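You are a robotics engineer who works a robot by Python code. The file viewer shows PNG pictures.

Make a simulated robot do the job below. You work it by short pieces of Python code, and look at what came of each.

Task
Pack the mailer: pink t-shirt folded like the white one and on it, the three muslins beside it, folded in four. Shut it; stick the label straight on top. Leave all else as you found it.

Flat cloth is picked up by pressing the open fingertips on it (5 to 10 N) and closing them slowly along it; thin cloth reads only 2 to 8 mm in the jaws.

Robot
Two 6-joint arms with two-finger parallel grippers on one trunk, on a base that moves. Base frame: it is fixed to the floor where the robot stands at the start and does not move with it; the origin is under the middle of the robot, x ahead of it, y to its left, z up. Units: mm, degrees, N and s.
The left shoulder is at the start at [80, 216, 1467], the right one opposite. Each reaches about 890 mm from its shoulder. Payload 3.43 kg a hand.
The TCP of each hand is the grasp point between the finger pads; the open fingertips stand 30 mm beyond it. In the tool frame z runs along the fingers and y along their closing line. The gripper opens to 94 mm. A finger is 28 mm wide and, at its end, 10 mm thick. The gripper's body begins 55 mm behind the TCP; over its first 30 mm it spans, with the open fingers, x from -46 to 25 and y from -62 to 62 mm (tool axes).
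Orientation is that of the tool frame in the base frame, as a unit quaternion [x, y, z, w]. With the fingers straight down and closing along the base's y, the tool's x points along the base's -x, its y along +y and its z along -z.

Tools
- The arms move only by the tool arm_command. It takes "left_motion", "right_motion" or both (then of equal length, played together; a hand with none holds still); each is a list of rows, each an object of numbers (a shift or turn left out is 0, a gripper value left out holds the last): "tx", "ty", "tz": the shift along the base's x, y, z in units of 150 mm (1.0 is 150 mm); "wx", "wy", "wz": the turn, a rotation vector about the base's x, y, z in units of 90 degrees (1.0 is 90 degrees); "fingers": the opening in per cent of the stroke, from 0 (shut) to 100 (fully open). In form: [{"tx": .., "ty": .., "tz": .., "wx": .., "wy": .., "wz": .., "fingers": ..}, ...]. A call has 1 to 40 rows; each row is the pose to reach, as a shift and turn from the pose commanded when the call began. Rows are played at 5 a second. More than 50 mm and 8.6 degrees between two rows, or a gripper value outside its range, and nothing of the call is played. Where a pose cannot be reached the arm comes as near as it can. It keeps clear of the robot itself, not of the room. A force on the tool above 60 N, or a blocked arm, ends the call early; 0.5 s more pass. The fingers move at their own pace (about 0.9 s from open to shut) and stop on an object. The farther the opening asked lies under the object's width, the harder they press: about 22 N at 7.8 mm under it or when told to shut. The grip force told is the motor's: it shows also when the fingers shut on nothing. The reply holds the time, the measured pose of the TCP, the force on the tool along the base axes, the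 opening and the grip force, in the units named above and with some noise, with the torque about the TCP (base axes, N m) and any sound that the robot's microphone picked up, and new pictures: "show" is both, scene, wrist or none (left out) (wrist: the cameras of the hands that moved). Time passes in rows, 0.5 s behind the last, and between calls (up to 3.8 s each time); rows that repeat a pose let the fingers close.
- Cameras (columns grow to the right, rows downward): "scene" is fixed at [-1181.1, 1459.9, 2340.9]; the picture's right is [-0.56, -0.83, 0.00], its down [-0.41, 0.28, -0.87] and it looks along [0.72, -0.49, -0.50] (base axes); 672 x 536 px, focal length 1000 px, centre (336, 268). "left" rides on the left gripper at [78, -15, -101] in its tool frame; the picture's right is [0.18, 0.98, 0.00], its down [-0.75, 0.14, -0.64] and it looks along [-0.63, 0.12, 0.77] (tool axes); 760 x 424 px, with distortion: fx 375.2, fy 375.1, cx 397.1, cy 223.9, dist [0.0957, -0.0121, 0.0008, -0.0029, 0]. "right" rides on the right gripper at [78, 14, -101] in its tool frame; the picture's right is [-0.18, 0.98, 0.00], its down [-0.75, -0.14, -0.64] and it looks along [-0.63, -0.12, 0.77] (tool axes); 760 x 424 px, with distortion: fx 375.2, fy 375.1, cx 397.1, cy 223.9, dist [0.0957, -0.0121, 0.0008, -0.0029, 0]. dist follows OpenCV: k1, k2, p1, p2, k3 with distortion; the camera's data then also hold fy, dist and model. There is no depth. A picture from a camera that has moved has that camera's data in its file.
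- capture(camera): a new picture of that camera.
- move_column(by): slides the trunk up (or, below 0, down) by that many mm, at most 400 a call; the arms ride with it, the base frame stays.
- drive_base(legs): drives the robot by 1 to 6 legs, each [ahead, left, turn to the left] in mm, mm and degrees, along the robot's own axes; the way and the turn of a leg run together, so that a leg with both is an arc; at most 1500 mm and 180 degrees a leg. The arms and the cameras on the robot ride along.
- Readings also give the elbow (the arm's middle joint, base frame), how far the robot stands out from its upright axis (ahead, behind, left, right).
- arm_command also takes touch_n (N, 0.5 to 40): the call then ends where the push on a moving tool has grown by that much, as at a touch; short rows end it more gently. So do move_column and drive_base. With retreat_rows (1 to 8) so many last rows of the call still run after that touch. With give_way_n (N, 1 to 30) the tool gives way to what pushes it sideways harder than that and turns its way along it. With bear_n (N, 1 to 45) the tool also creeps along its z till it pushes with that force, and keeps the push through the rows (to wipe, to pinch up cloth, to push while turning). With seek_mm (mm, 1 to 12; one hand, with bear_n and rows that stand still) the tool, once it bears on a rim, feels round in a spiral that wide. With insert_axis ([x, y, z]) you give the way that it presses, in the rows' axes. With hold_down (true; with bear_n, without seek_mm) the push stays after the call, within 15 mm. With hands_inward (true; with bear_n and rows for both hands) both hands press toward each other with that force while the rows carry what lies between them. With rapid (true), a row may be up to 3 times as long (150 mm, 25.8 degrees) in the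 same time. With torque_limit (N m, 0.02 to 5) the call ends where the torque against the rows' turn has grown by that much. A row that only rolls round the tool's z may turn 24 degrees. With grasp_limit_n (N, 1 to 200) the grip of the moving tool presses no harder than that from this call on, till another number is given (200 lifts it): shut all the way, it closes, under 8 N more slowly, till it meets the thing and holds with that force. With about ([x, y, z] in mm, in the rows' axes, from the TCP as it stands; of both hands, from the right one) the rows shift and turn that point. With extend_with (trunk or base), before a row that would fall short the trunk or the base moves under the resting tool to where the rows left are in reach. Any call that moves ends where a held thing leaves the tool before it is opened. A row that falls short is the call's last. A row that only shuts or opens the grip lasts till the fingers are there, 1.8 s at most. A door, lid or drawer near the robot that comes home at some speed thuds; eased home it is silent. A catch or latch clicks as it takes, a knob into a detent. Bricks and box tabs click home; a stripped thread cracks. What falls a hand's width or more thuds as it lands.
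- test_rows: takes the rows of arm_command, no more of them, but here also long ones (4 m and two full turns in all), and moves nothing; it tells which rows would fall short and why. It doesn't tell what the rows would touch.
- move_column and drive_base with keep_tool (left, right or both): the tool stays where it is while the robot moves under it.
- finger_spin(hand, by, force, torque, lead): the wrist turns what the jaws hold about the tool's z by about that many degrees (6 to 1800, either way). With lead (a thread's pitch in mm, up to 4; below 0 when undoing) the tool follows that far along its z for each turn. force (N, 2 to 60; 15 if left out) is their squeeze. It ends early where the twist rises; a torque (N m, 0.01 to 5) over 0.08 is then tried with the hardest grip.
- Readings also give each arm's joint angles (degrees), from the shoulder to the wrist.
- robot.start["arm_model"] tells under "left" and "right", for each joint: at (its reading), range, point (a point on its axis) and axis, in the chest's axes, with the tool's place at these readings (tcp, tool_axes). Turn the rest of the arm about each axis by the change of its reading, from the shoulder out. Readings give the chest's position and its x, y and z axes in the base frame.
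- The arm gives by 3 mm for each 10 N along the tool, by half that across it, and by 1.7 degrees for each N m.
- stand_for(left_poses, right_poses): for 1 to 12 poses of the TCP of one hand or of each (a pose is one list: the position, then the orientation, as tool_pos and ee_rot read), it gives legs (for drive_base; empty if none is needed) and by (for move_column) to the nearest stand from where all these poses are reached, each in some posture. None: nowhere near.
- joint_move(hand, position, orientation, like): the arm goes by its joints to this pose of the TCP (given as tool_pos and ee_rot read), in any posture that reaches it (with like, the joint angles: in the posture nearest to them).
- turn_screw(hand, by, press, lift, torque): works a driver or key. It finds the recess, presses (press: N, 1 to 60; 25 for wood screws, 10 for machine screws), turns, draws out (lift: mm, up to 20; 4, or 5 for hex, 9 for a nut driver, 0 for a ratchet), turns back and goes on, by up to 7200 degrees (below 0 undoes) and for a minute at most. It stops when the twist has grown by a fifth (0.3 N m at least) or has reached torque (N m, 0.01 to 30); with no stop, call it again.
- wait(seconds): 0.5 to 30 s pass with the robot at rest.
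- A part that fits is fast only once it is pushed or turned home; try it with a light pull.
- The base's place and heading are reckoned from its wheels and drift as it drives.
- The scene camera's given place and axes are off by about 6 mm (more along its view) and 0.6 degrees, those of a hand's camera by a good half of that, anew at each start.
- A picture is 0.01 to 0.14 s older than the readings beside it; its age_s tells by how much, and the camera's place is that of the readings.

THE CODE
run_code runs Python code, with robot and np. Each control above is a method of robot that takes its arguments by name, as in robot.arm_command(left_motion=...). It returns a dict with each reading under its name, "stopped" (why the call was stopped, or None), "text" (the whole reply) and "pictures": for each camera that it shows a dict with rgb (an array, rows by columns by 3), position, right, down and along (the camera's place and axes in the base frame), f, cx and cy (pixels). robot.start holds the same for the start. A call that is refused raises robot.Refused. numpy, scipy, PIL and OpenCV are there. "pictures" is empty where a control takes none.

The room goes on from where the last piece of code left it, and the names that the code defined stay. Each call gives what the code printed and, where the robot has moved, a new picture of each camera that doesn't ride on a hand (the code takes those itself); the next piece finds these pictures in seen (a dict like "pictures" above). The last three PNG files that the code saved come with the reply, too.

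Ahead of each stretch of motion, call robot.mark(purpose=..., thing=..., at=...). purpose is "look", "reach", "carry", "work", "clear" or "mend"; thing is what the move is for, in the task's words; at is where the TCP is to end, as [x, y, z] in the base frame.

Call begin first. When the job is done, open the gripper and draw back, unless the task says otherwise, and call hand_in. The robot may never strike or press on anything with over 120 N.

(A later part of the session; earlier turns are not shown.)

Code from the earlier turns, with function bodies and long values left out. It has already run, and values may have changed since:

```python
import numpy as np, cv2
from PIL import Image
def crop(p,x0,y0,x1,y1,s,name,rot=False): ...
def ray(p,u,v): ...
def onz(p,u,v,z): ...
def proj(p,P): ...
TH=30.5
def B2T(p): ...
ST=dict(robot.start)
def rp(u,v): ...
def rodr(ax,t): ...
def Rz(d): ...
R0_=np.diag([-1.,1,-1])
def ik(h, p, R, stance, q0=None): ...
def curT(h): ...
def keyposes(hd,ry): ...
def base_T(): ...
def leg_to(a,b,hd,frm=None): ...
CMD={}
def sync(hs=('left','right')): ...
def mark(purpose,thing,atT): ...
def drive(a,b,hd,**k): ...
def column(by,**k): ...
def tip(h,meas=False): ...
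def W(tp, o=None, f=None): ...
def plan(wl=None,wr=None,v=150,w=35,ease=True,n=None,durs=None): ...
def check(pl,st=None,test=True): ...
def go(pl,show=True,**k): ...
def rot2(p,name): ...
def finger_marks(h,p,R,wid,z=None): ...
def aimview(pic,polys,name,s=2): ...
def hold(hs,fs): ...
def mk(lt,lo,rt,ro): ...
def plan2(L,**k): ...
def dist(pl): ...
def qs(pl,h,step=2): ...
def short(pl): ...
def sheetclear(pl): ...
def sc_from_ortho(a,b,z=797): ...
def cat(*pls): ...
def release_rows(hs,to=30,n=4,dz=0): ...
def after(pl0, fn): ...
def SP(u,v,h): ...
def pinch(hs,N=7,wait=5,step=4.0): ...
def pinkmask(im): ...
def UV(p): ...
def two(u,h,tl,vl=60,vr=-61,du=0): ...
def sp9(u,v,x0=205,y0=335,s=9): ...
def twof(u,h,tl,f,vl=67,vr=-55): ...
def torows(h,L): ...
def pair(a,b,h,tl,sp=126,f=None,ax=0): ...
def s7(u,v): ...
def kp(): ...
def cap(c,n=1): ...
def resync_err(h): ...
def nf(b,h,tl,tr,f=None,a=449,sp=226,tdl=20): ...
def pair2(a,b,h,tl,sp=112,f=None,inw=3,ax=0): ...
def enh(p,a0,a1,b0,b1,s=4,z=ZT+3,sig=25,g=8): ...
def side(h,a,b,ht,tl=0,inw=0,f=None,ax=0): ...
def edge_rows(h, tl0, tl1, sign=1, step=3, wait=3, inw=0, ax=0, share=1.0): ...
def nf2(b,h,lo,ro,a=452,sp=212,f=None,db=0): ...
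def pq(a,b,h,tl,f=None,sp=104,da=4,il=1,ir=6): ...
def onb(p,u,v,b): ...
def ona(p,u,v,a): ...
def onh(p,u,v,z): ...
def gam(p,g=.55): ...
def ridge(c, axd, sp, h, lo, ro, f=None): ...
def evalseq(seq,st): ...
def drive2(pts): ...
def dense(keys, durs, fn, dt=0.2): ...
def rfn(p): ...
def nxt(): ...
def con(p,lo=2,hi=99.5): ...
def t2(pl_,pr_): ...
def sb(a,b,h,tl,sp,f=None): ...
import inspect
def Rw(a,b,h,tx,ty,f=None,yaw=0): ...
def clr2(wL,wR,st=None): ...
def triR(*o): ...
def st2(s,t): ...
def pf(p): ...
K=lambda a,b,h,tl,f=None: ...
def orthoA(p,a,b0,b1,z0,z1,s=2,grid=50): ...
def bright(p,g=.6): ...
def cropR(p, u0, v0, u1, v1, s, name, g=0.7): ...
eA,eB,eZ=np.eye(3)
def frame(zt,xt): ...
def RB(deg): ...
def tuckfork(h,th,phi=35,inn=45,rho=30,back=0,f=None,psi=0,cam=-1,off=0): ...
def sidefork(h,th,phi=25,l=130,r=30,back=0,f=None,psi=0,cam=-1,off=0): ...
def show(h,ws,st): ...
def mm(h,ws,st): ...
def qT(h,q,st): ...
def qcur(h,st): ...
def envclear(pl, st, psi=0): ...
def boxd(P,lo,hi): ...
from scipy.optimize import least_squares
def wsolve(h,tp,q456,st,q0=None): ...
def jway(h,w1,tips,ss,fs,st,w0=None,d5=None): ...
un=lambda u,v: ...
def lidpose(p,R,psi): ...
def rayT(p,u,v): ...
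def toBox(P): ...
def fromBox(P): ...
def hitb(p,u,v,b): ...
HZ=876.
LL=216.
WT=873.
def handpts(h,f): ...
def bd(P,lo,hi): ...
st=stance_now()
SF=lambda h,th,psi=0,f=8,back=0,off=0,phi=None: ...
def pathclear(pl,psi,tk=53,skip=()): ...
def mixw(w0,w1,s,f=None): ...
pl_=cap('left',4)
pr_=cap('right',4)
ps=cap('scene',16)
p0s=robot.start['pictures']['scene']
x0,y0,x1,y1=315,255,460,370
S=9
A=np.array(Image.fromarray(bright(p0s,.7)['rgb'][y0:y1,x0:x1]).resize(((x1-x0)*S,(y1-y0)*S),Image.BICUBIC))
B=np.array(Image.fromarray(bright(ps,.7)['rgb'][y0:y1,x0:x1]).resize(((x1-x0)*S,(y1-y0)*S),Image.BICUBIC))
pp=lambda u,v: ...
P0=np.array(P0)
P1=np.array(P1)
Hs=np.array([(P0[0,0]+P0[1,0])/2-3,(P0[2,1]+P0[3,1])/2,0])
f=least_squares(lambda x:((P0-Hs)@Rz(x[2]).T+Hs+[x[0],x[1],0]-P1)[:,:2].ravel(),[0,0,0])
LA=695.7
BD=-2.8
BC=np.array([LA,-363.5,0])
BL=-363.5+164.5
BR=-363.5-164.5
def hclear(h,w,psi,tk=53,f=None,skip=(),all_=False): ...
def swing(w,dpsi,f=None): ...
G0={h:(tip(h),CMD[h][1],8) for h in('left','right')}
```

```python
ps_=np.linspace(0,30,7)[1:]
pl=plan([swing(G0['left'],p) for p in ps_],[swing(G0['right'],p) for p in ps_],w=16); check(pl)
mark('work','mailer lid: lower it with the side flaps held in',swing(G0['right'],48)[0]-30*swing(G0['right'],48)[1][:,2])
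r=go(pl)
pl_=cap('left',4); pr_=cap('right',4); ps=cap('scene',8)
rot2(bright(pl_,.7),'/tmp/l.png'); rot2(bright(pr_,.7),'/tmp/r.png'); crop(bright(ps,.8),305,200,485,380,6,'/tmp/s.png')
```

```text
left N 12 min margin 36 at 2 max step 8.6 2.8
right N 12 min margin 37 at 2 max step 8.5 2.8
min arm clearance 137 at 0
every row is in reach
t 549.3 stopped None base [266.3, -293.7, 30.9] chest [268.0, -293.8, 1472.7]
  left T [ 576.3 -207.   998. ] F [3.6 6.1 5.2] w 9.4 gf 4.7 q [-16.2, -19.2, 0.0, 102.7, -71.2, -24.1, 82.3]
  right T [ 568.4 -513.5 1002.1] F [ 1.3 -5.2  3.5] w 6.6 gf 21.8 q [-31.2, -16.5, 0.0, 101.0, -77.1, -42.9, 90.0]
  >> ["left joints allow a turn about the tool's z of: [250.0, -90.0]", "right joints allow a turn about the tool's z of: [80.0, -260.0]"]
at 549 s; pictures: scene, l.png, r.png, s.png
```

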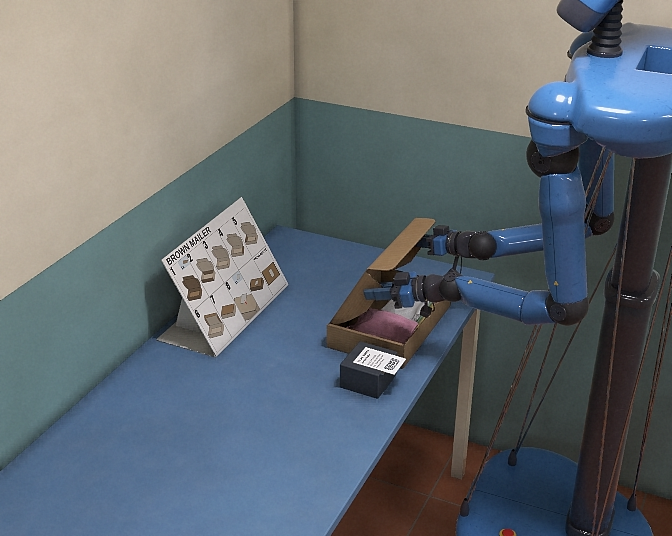

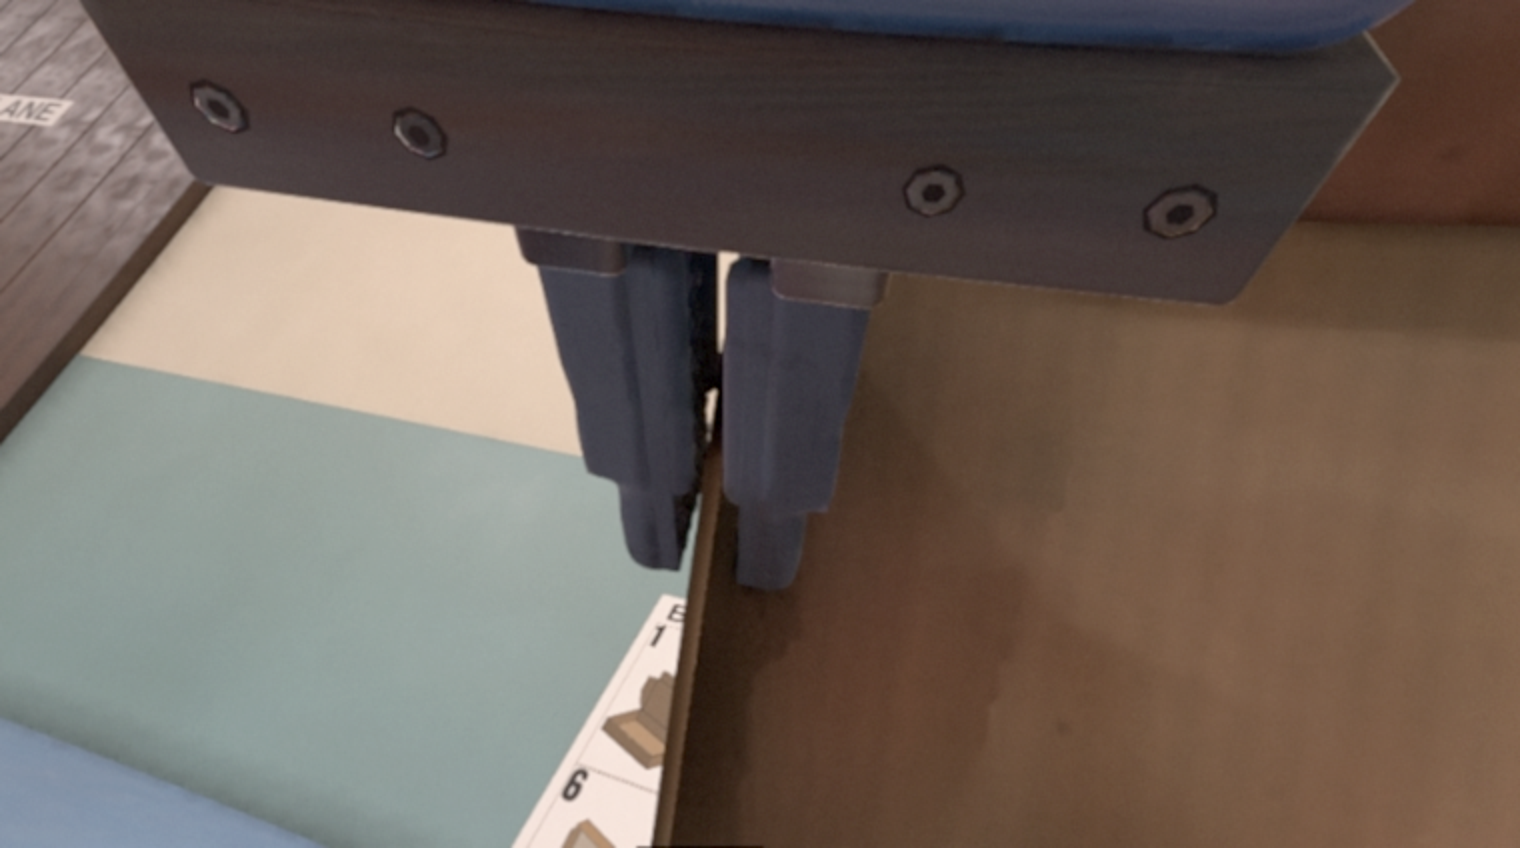

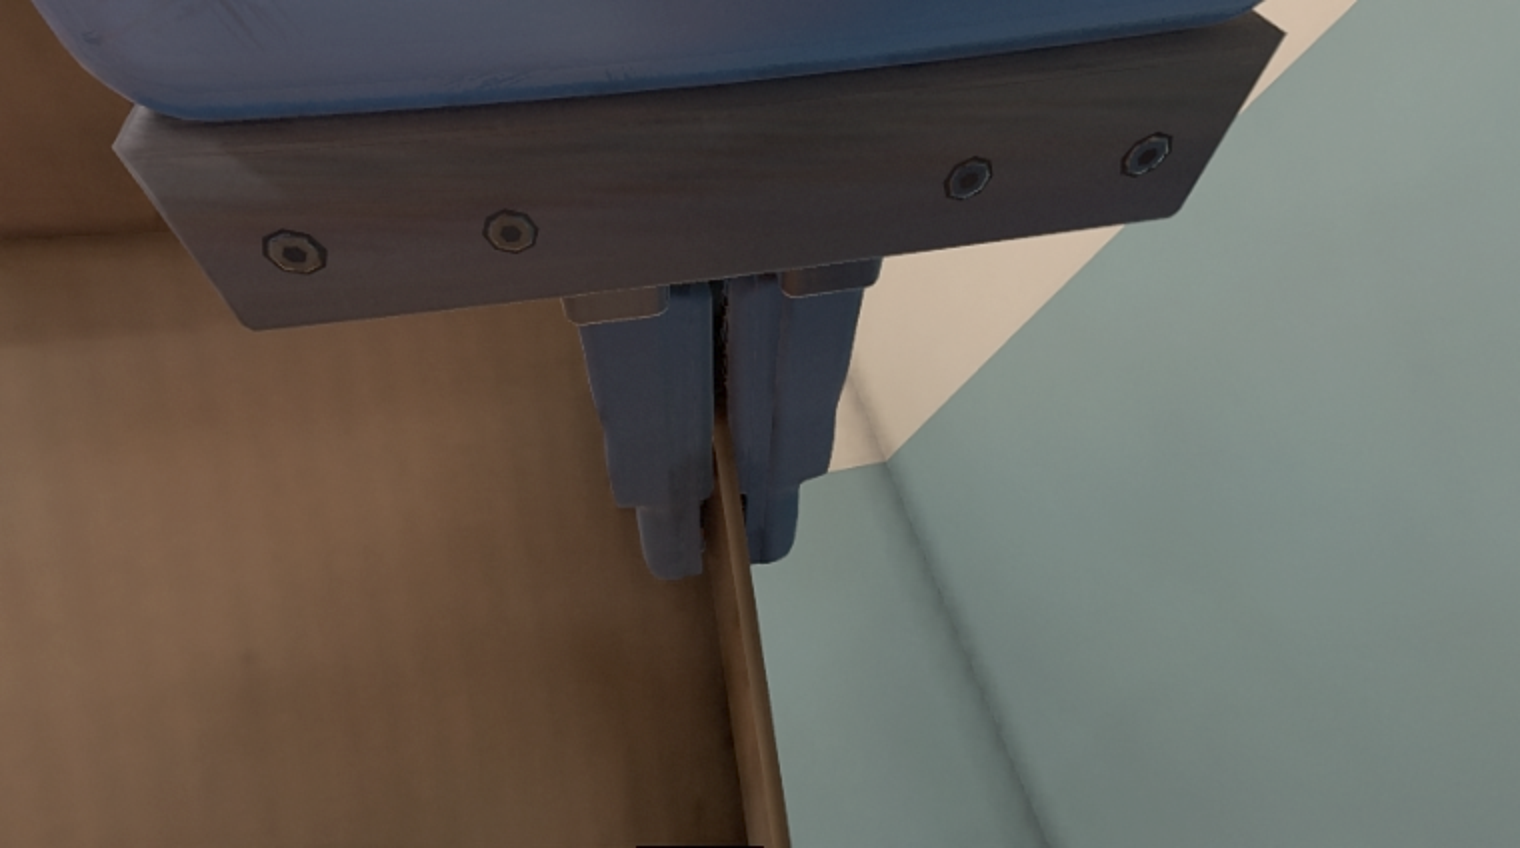

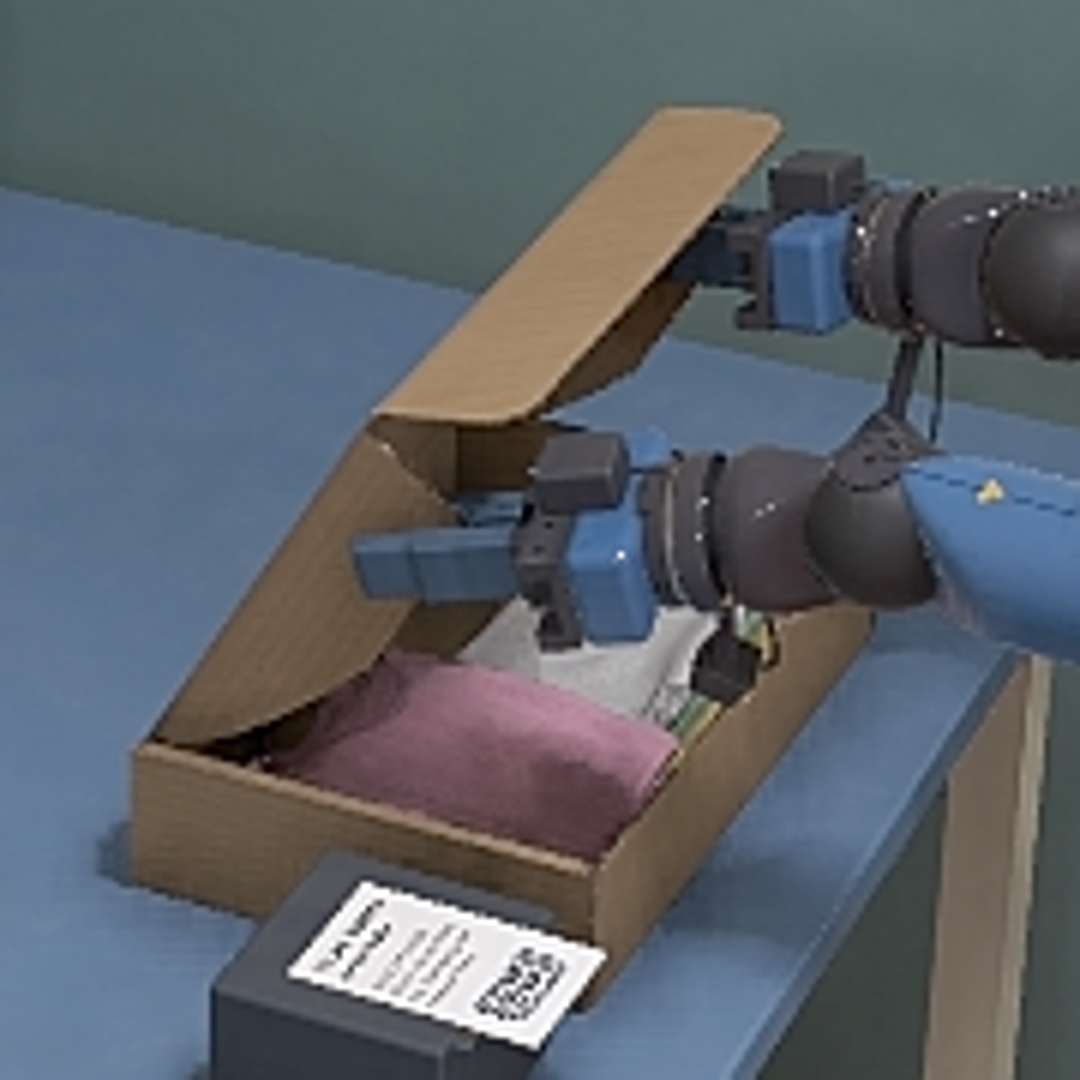

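```python
ps_=np.linspace(30,50,6)[1:]
pl=plan([swing(G0['left'],p) for p in ps_],[swing(G0['right'],p) for p in ps_],w=13); check(pl)
r=go(pl)
pl_=cap('left',4); pr_=cap('right',4); ps=cap('scene',8)
rot2(bright(pl_,.7),'/tmp/l.png'); rot2(bright(pr_,.7),'/tmp/r.png'); crop(bright(ps,.8),305,200,485,380,6,'/tmp/s.png')
```

```text
left N 10 min margin 14 at 9 max step 7.0 2.3
right N 10 min margin 34 at 9 max step 6.9 2.3
min arm clearance 137 at 0
every row is in reach
t 551.6 stopped None base [266.3, -293.7, 30.9] chest [267.8, -294.0, 1472.7]
  left T [ 542.9 -205.4  946.9] F [5.9 6.5 3. ] w 9.4 gf 3.8 q [-18.9, -16.4, 0.0, 76.7, -140.8, -43.6, 157.2]
  right T [ 533.1 -511.3  953.5] F [ 0.8 -3.8  6. ] w 6.6 gf 22.0 q [-37.2, -13.4, 0.0, 75.2, -119.1, -58.6, 137.6]
  >> ["left joints allow a turn about the tool's z of: [330.0, -10.0]", "right joints allow a turn about the tool's z of: [30.0, -310.0]"]
at 552 s; pictures: scene, l.png, r.png, s.png
```

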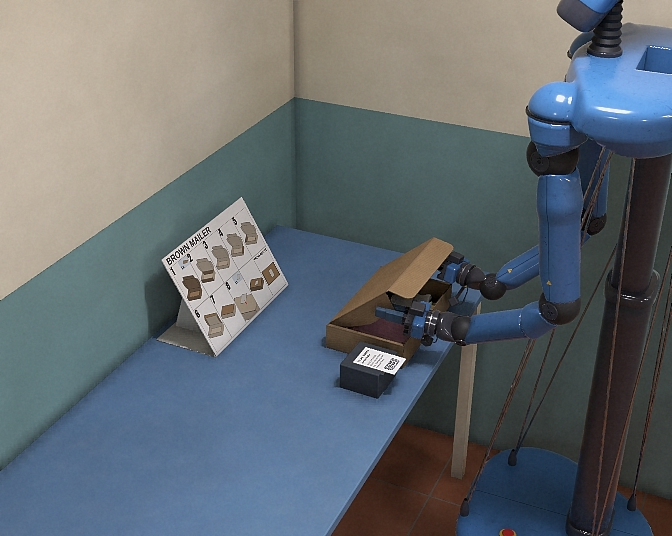

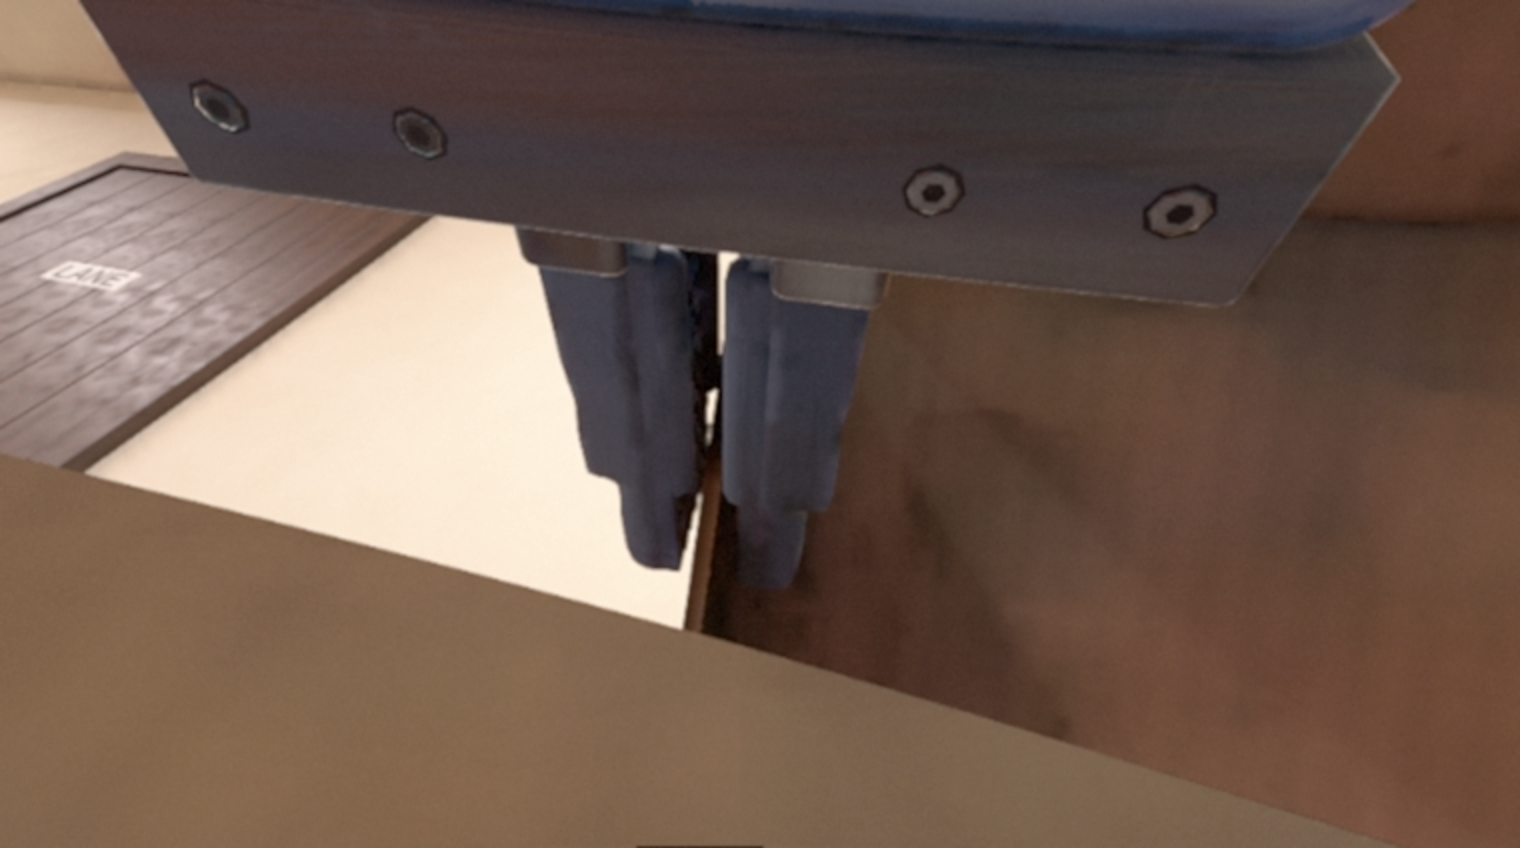

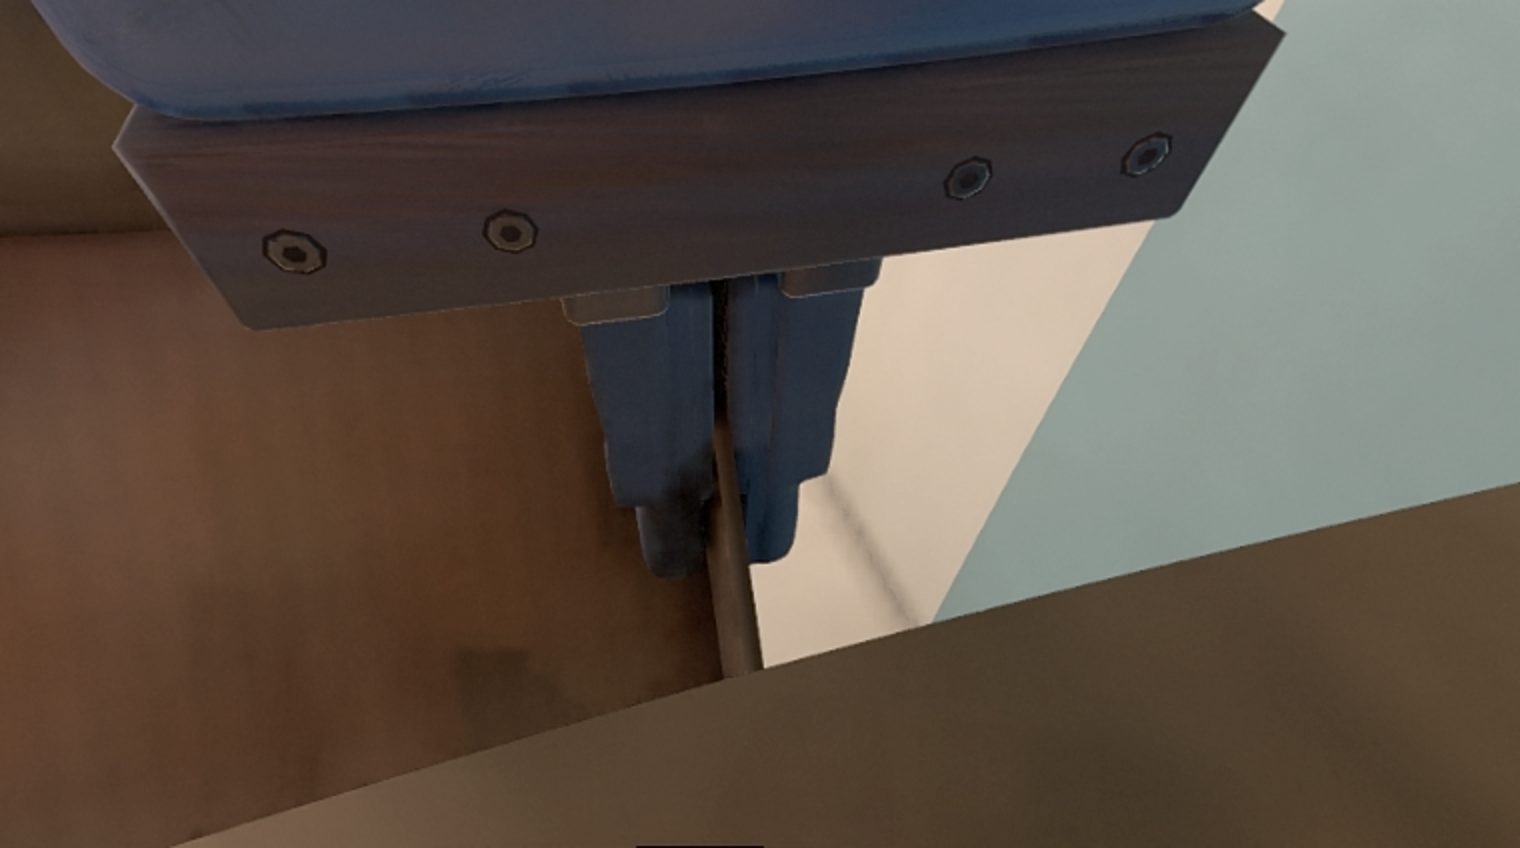

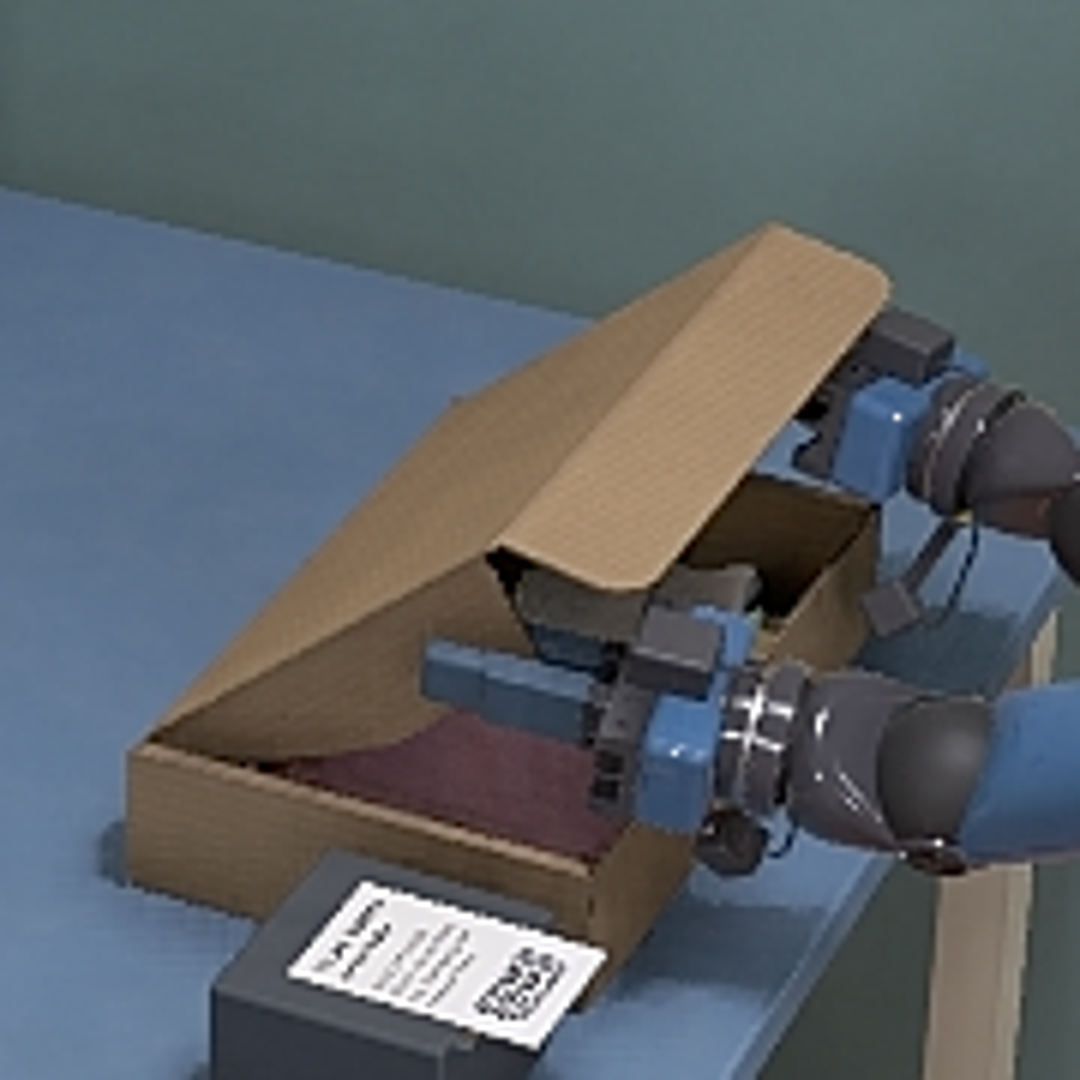

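```python
def hp(yaw,pitch,roll=0):
    return Rz(yaw)@rodr(np.array([0,-1.,0]),np.radians(90-pitch))@R0_@Rz(roll)
def lidpt(l,r,b,psi): return fromBox(np.array([LA,b,HZ])+RB(psi)@np.array([-r,0,l]))
def creaseturn(h,w,dth,psi,f=None):
    s=1 if h=='left' else -1; C=lidpt(0,0,BL if s>0 else BR,psi); ax=lidpt(1,0,BL if s>0 else BR,psi)-C
    M=rodr(ax,np.radians(s*dth)); return W(C+M@(w[0]-C),M@w[1],w[2] if f is None else f)
G1={h:(tip(h),CMD[h][1],8) for h in('left','right')}
R=G1['left'][1]; print('left dir',R[:,2].round(2),R[:,0].round(2),G1['left'][0])
wa=creaseturn('left',G1['left'],-8,50,26); print(wa[0],wa[1][:,2].round(2))
def presser(psi,l=72,up=0,f=60,b=None):
    c=lidpt(l,-1.8-up,BC[1] if b is None else b,psi); return W(c+Rz(BD)@np.array([14.,0,0]),hp(BD,90),f)
wl=[wa,W(wa[0]+[-34,2,0],wa[1],26),W([505,-176,958],hp(8,0),22),W([503,-150,1000],hp(14,20),22),W([535,-166,1052],hp(14,44),30),W([592,-245,1056],hp(6,68),44),W([645,-335,998],hp(0,85),58),presser(50,up=22)]
wrr=creaseturn('right',G1['right'],-9,50)
du=[.7,.5,.55,.8,.85,.9,.8,.6]
pl=plan(wl,[wrr]*len(wl),durs=du); check(pl)
L=[hclear('left',(p+30*R[:,2],R,f),50) for p,R,f in pl['left']]; print(L)
print(np.array([ik('left',p,R,st)[0] for p,R,f in pl['left']]).round(0))
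```

```text
left dir [1.  0.1 0.1] [ 0.1 -0.2 -1. ] [ 573.5 -202.4  948.3]
[ 573.  -198.4  947.5] [1.  0.  0.1]
left N 31 min margin 1 at 4 max step 32.8 5.4
right N 31 min margin 32 at 3 max step 2.0 2.5
min arm clearance 141 at 0
every row is in reach
[(9, 'motor/tuck'), (10, 'motor/tuck'), (11, 'motor/tuck'), (12, 'motor/tuck'), (11, 'motor/tuck'), (15, 'motor/tuck'), (22, 'cam/table'), (37, 'cam/table'), (31, 'fing/tuck'), (25, 'fing/tuck'), (14, 'fing/tuck'), (1, 'fing/tuck'), (4, 'fing/tuck'), (6, 'fing/tuck'), (8, 'fing/tuck'), (15, 'fing/tuck'), (21, 'fing/tuck'), (26, 'fing/tuck'), (27, 'fing/tuck'), (30, 'fing/tuck'), (34, 'fing/lid'), (40, 'fing/lid'), (50, 'fing/lid'), (56, 'fing/lid'), (57, 'fing/lid'), (53, 'fing/lid'), (48, 'fing/lid'), (43, 'fing/lid'), (35, 'fing/lid'), (27, 'fing/lid'), (22, 'fing/lid')]
[[ -17.  -16.   76. -145.  -43.  160.]
 [ -15.  -17.   76. -150.  -42.  162.]
 [ -13.  -17.   76. -155.  -41.  165.]
 [ -11.  -17.   76. -161.  -40.  169.]
 [ -10.  -18.   76. -163.  -40.  170.]
 [ -11.  -20.   78. -162.  -40.  169.]
 [ -12.  -22.   79. -160.  -41.  167.]
 [ -15.  -25.   84. -151.  -39.  158.]
 [ -17.  -28.   88. -141.  -38.  148.]
 [ -18.  -30.   93. -132.  -36.  138.]
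 [ -17.  -32.  100. -119.  -30.  126.]
 [ -15.  -34.  107. -102.  -26.  108.]
 [ -14.  -35.  113.  -79.  -25.   86.]
 [ -14.  -35.  119.  -60.  -30.   66.]
 [ -12.  -34.  124.  -42.  -36.   48.]
 [ -11.  -32.  129.  -30.  -45.   36.]
 [ -10.  -28.  133.  -23.  -57.   28.]
 [ -10.  -22.  134.  -19.  -67.   23.]
 [  -9.  -17.  134.  -15.  -76.   20.]
 [ -10.  -12.  132.  -13.  -85.   17.]
 [ -11.   -6.  129.  -11.  -93.   16.]
 [ -12.    0.  125.   -9.  -99.   16.]
 [ -14.    6.  120.   -7. -105.   16.]
 [ -15.   10.  114.   -6. -108.   17.]
 [ -17.   15.  107.   -5. -108.   18.]
 [ -19.   19.   98.   -4. -107.   19.]
 [ -20.   23.   88.   -2. -106.   19.]
 [ -20.   26.   81.    1. -103.   19.]
 [ -21.   28.   74.    1. -100.   19.]
 [ -21.   31.   66.    0.  -97.   18.]
 [ -21.   32.   63.    0.  -95.   18.]]
at 552 s; pictures: scene
```

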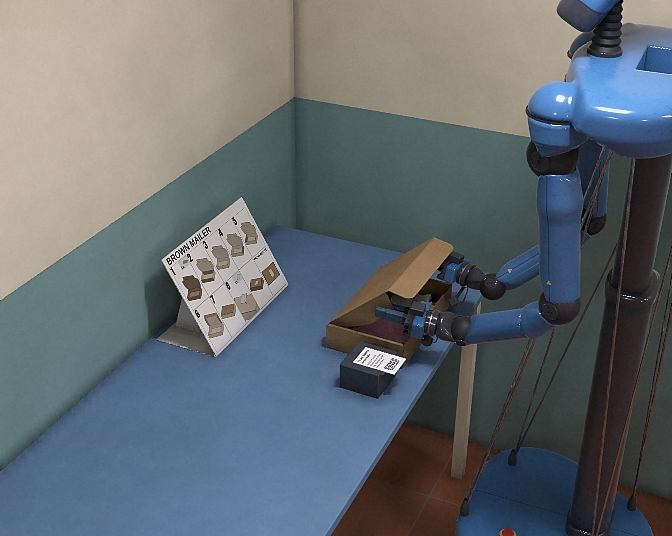

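```python
wa=creaseturn('left',G1['left'],-4,50,36)
pl=plan([wa],[wrr],durs=[.9]); print(short(pl))
mark('clear','mailer lid: left side flap',wa[0]-30*wa[1][:,2])
r=go(pl)
pl_=cap('left',4); pr_=cap('right',4); ps=cap('scene',8)
rot2(bright(pl_,.7),'/tmp/l.png'); rot2(bright(pr_,.7),'/tmp/r.png'); crop(bright(ps,.8),305,200,485,380,6,'/tmp/s.png')
```

```text
every row is in reach
t 553.8 stopped None base [266.3, -293.7, 30.9] chest [268.0, -294.0, 1472.7]
  left T [ 542.6 -202.7  945.4] F [5.3 3.9 1.2] w 37.1 gf 0.6 q [-14.4, -16.8, 0.0, 76.1, -152.4, -41.1, 163.7]
  right T [ 532.8 -516.9  952.5] F [0.2 0.2 3.1] w 6.6 gf 21.9 q [-30.8, -16.0, 0.0, 76.7, -131.4, -50.0, 140.1]
  >> ["left joints allow a turn about the tool's z of: [330.0, -10.0]", "right joints allow a turn about the tool's z of: [30.0, -310.0]"]
at 554 s; pictures: scene, l.png, r.png, s.png
```

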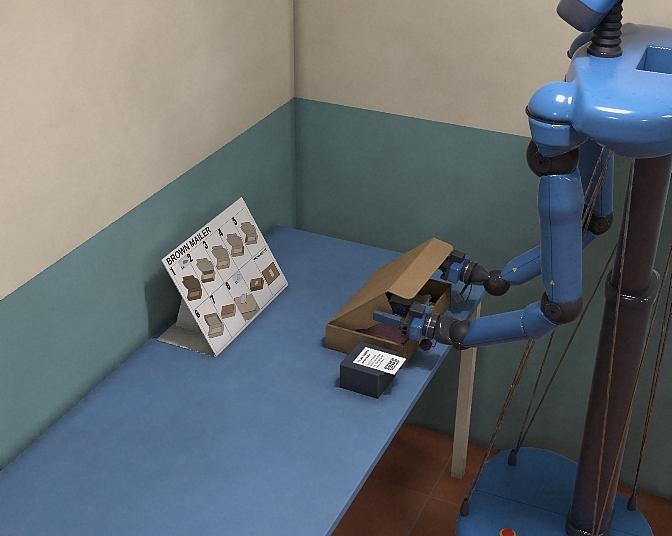

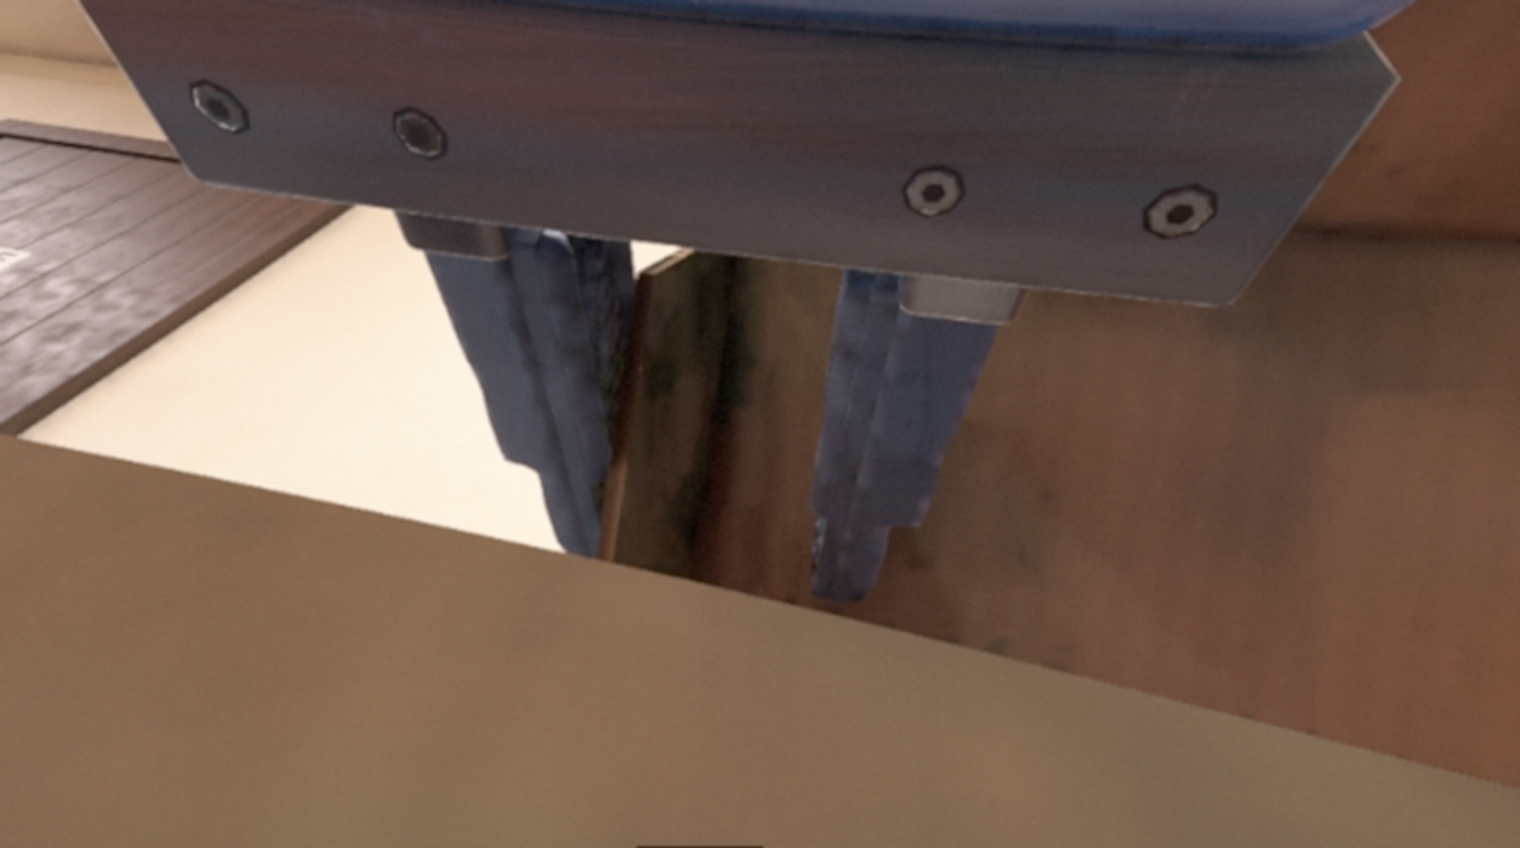

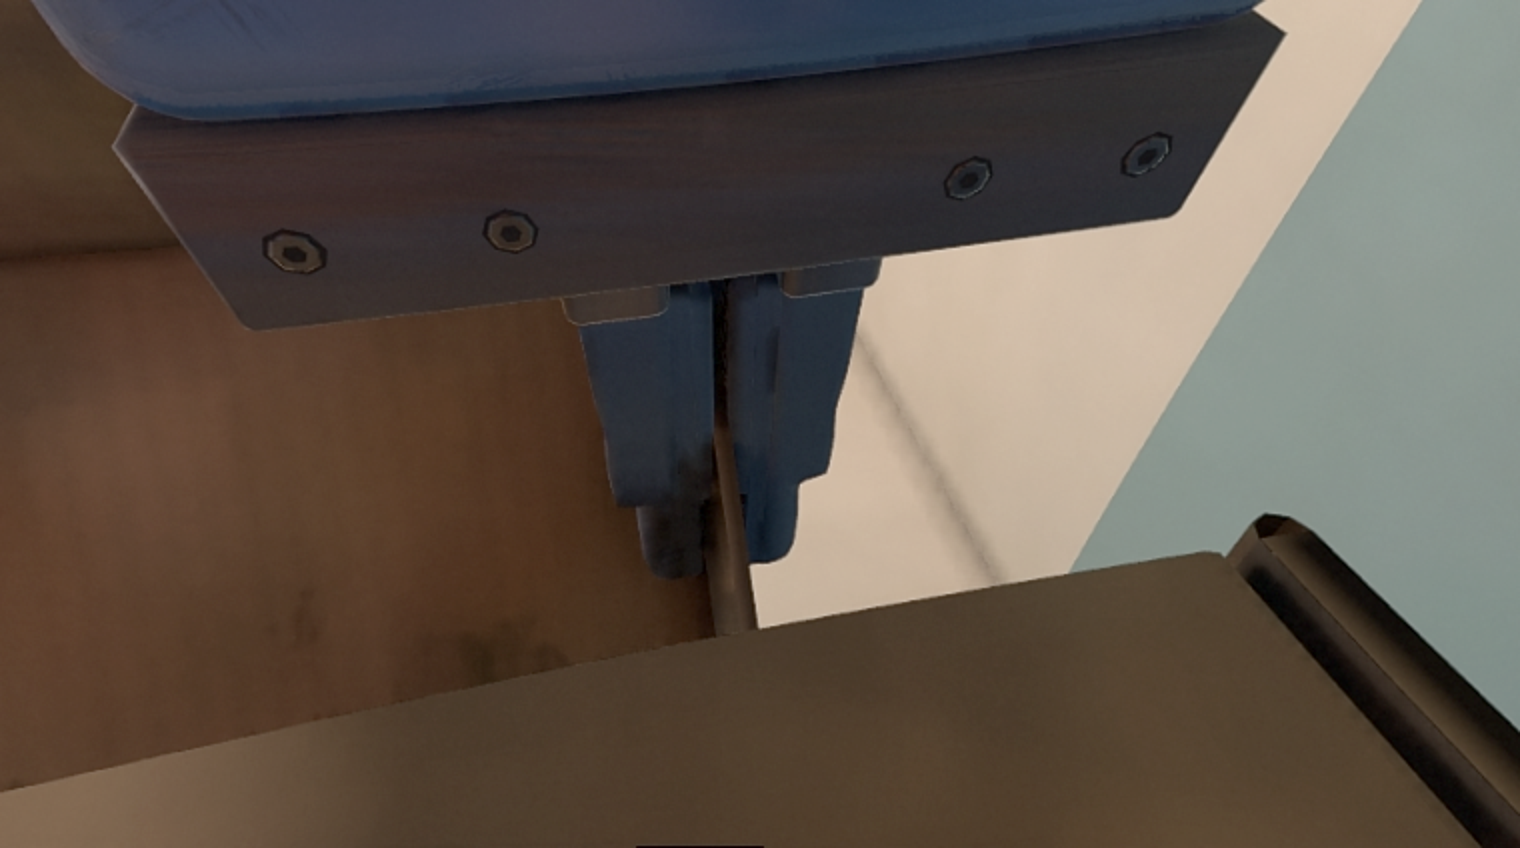

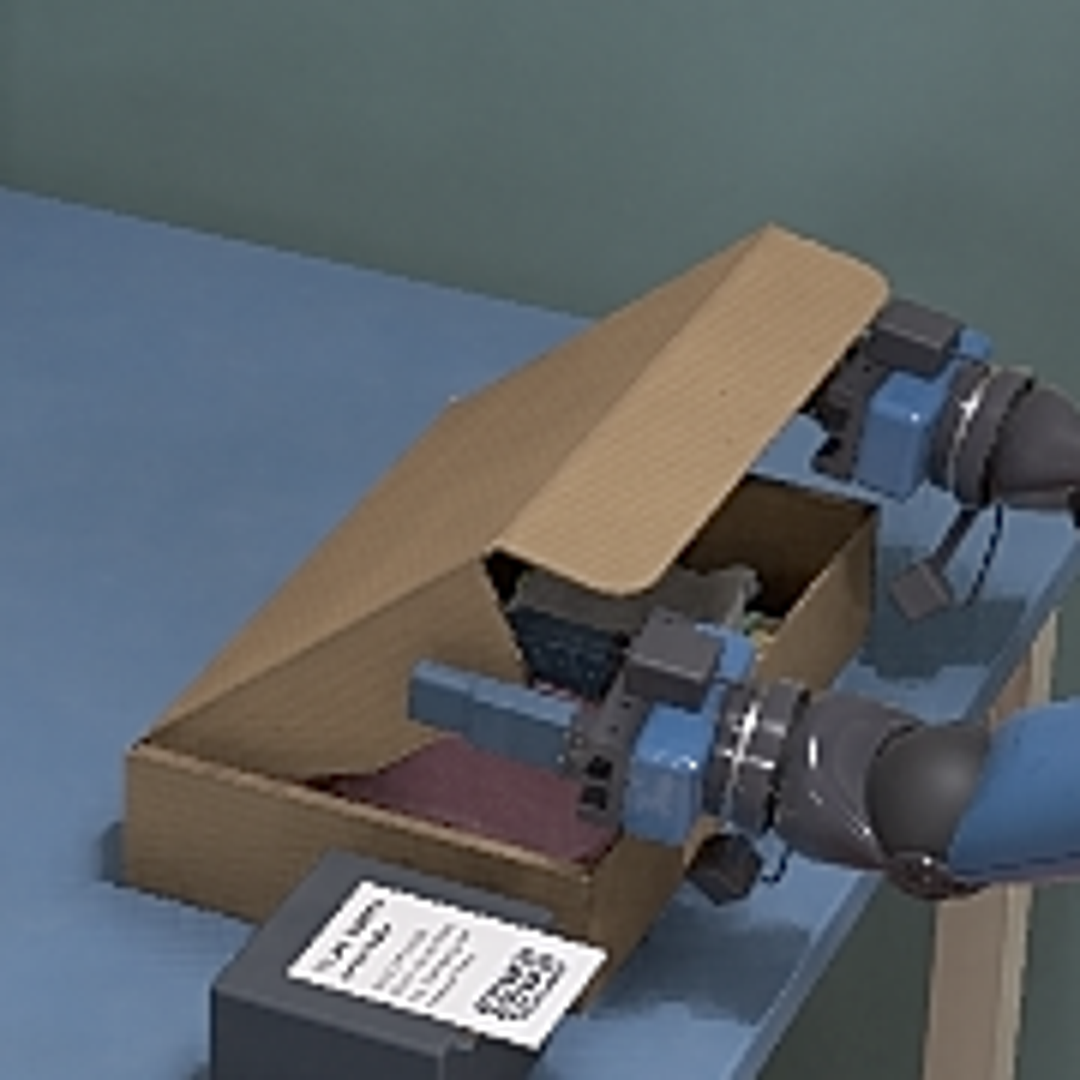

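```python
ps=cap('scene',24)
crop(bright(ps,.7),320,295,400,355,15,'/tmp/s.png')
def toLid(P,psi): return (toBox(P)-[LA,0,HZ])@RB(psi)
def hit_r(p,u,v,r_,psi):
    o,d=rayT(p,*rp(u,v)); A=toLid(o,psi); D=toLid(o+d,psi)-A; return A+D*(-r_-A[0])/D[0]
for uv in[(607,550),(622,450),(643,277)]: print('edge',hit_r(pl_,*uv,62,50).round(1))
for uv in[(693,540),(728,300)]: print('crease',hit_r(pl_,*uv,1.5,50).round(1))
p,R=curT('left')
for zz in (30,0,-20): print('outer finger face',toLid(p+R@np.array([0,18.5*np.sign(R[1,1]),zz]),50).round(1))
print(BL)
cropR(pl_,500,220,900,620,5,'/tmp/l.png',.55)
```

```text
edge [ -62.  -197.4  145.3]
edge [ -62.  -197.7  161.8]
edge [ -62.  -197.5  189.7]
crease [  -1.5 -193.   133.8]
crease [  -1.5 -193.5  192.2]
outer finger face [ -31.5 -188.6  147.3]
outer finger face [ -53.2 -192.2  167.7]
outer finger face [ -67.7 -194.5  181.3]
-199.0
at 554 s; pictures: s.png, l.png
```

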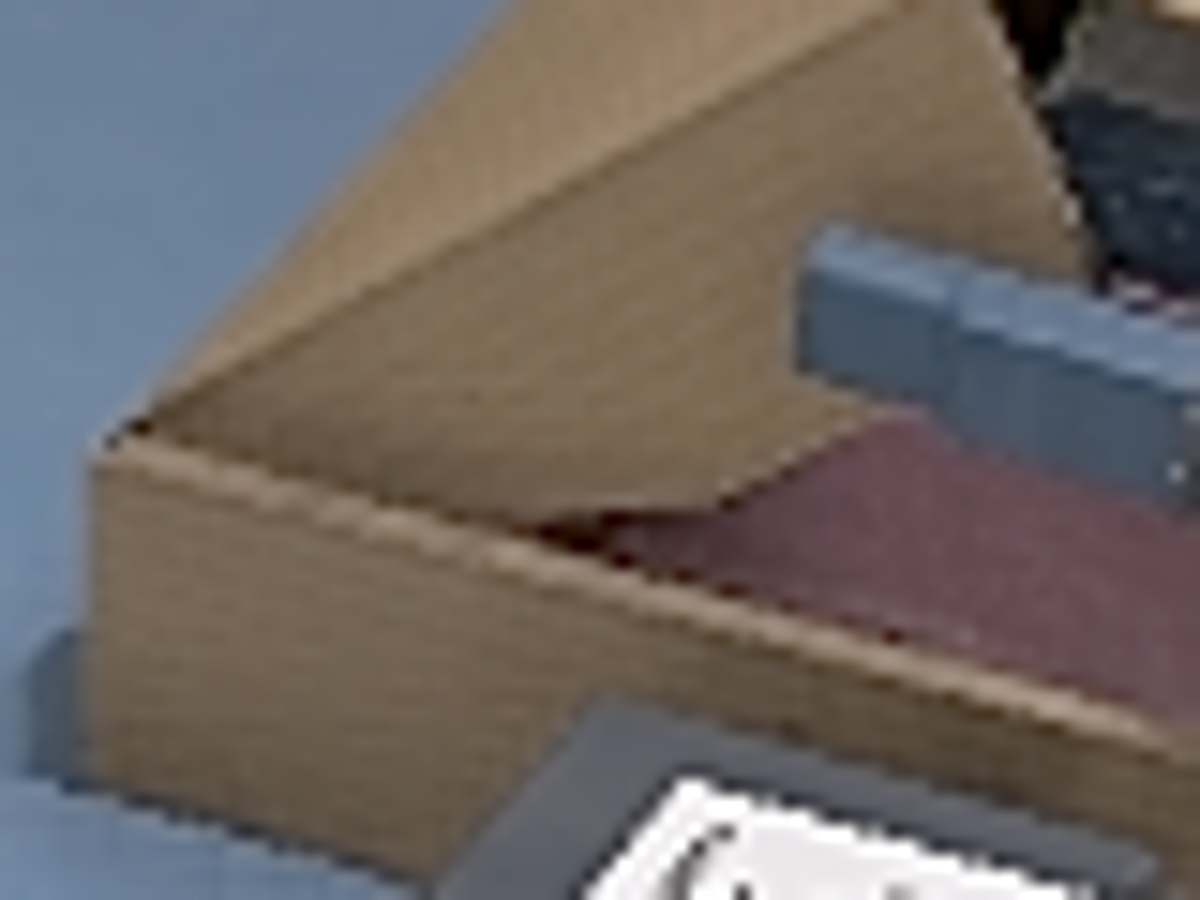

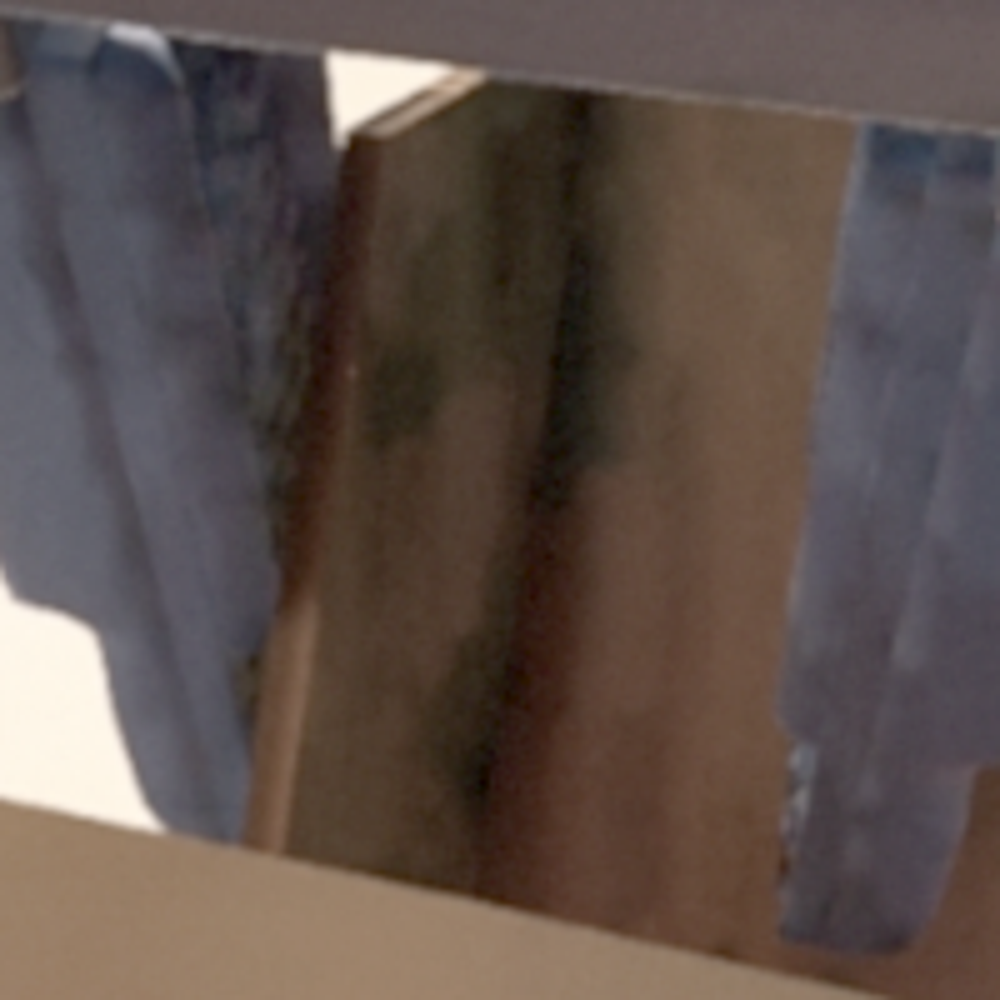

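```python
BC=np.array([LA,-361.,0]); BL=BC[1]+164.5; BR=BC[1]-164.5
w0=(tip('left'),CMD['left'][1],36)
wl=[W(w0[0]+[-2,2,0],w0[1],50),W(w0[0]+[-38,6,0],w0[1],50),W([498,-166,955],hp(9,0),36),W([494,-128,1000],hp(15,20),26),W([530,-146,1056],hp(15,44),30),W([590,-238,1060],hp(6,68),44),W([645,-332,1000],hp(0,85),58),presser(50,up=20)]
du=[.55,.5,.55,.8,.85,.9,.8,.6]
pl=plan(wl,None,durs=du); check(pl)
L=[hclear('left',(p+30*R[:,2],R,f),50) for p,R,f in pl['left']]; print([x[0] for x in L])
print(np.array([ik('left',p,R,st)[0] for p,R,f in pl['left']]).round(0)[::3])
```

```text
left N 30 min margin 6 at 23 max step 34.2 5.5
min arm clearance 146 at 29
every row is in reach
[10, 10, 10, 10, 13, 24, 36, 33, 29, 20, 11, 20, 24, 24, 31, 35, 37, 34, 33, 38, 42, 51, 58, 59, 55, 50, 44, 35, 26, 20]
[[ -14.  -17.   76. -152.  -41.  164.]
 [ -14.  -17.   76. -153.  -41.  164.]
 [ -17.  -25.   83. -145.  -42.  156.]
 [ -13.  -33.   99. -127.  -29.  133.]
 [  -6.  -37.  119.  -58.  -23.   63.]
 [  -5.  -29.  134.  -19.  -54.   24.]
 [  -6.  -13.  134.  -11.  -85.   15.]
 [ -12.    5.  122.   -7. -105.   15.]
 [ -18.   19.   99.   -4. -108.   18.]
 [ -20.   28.   74.    1. -100.   18.]]
at 554 s; pictures: scene
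```

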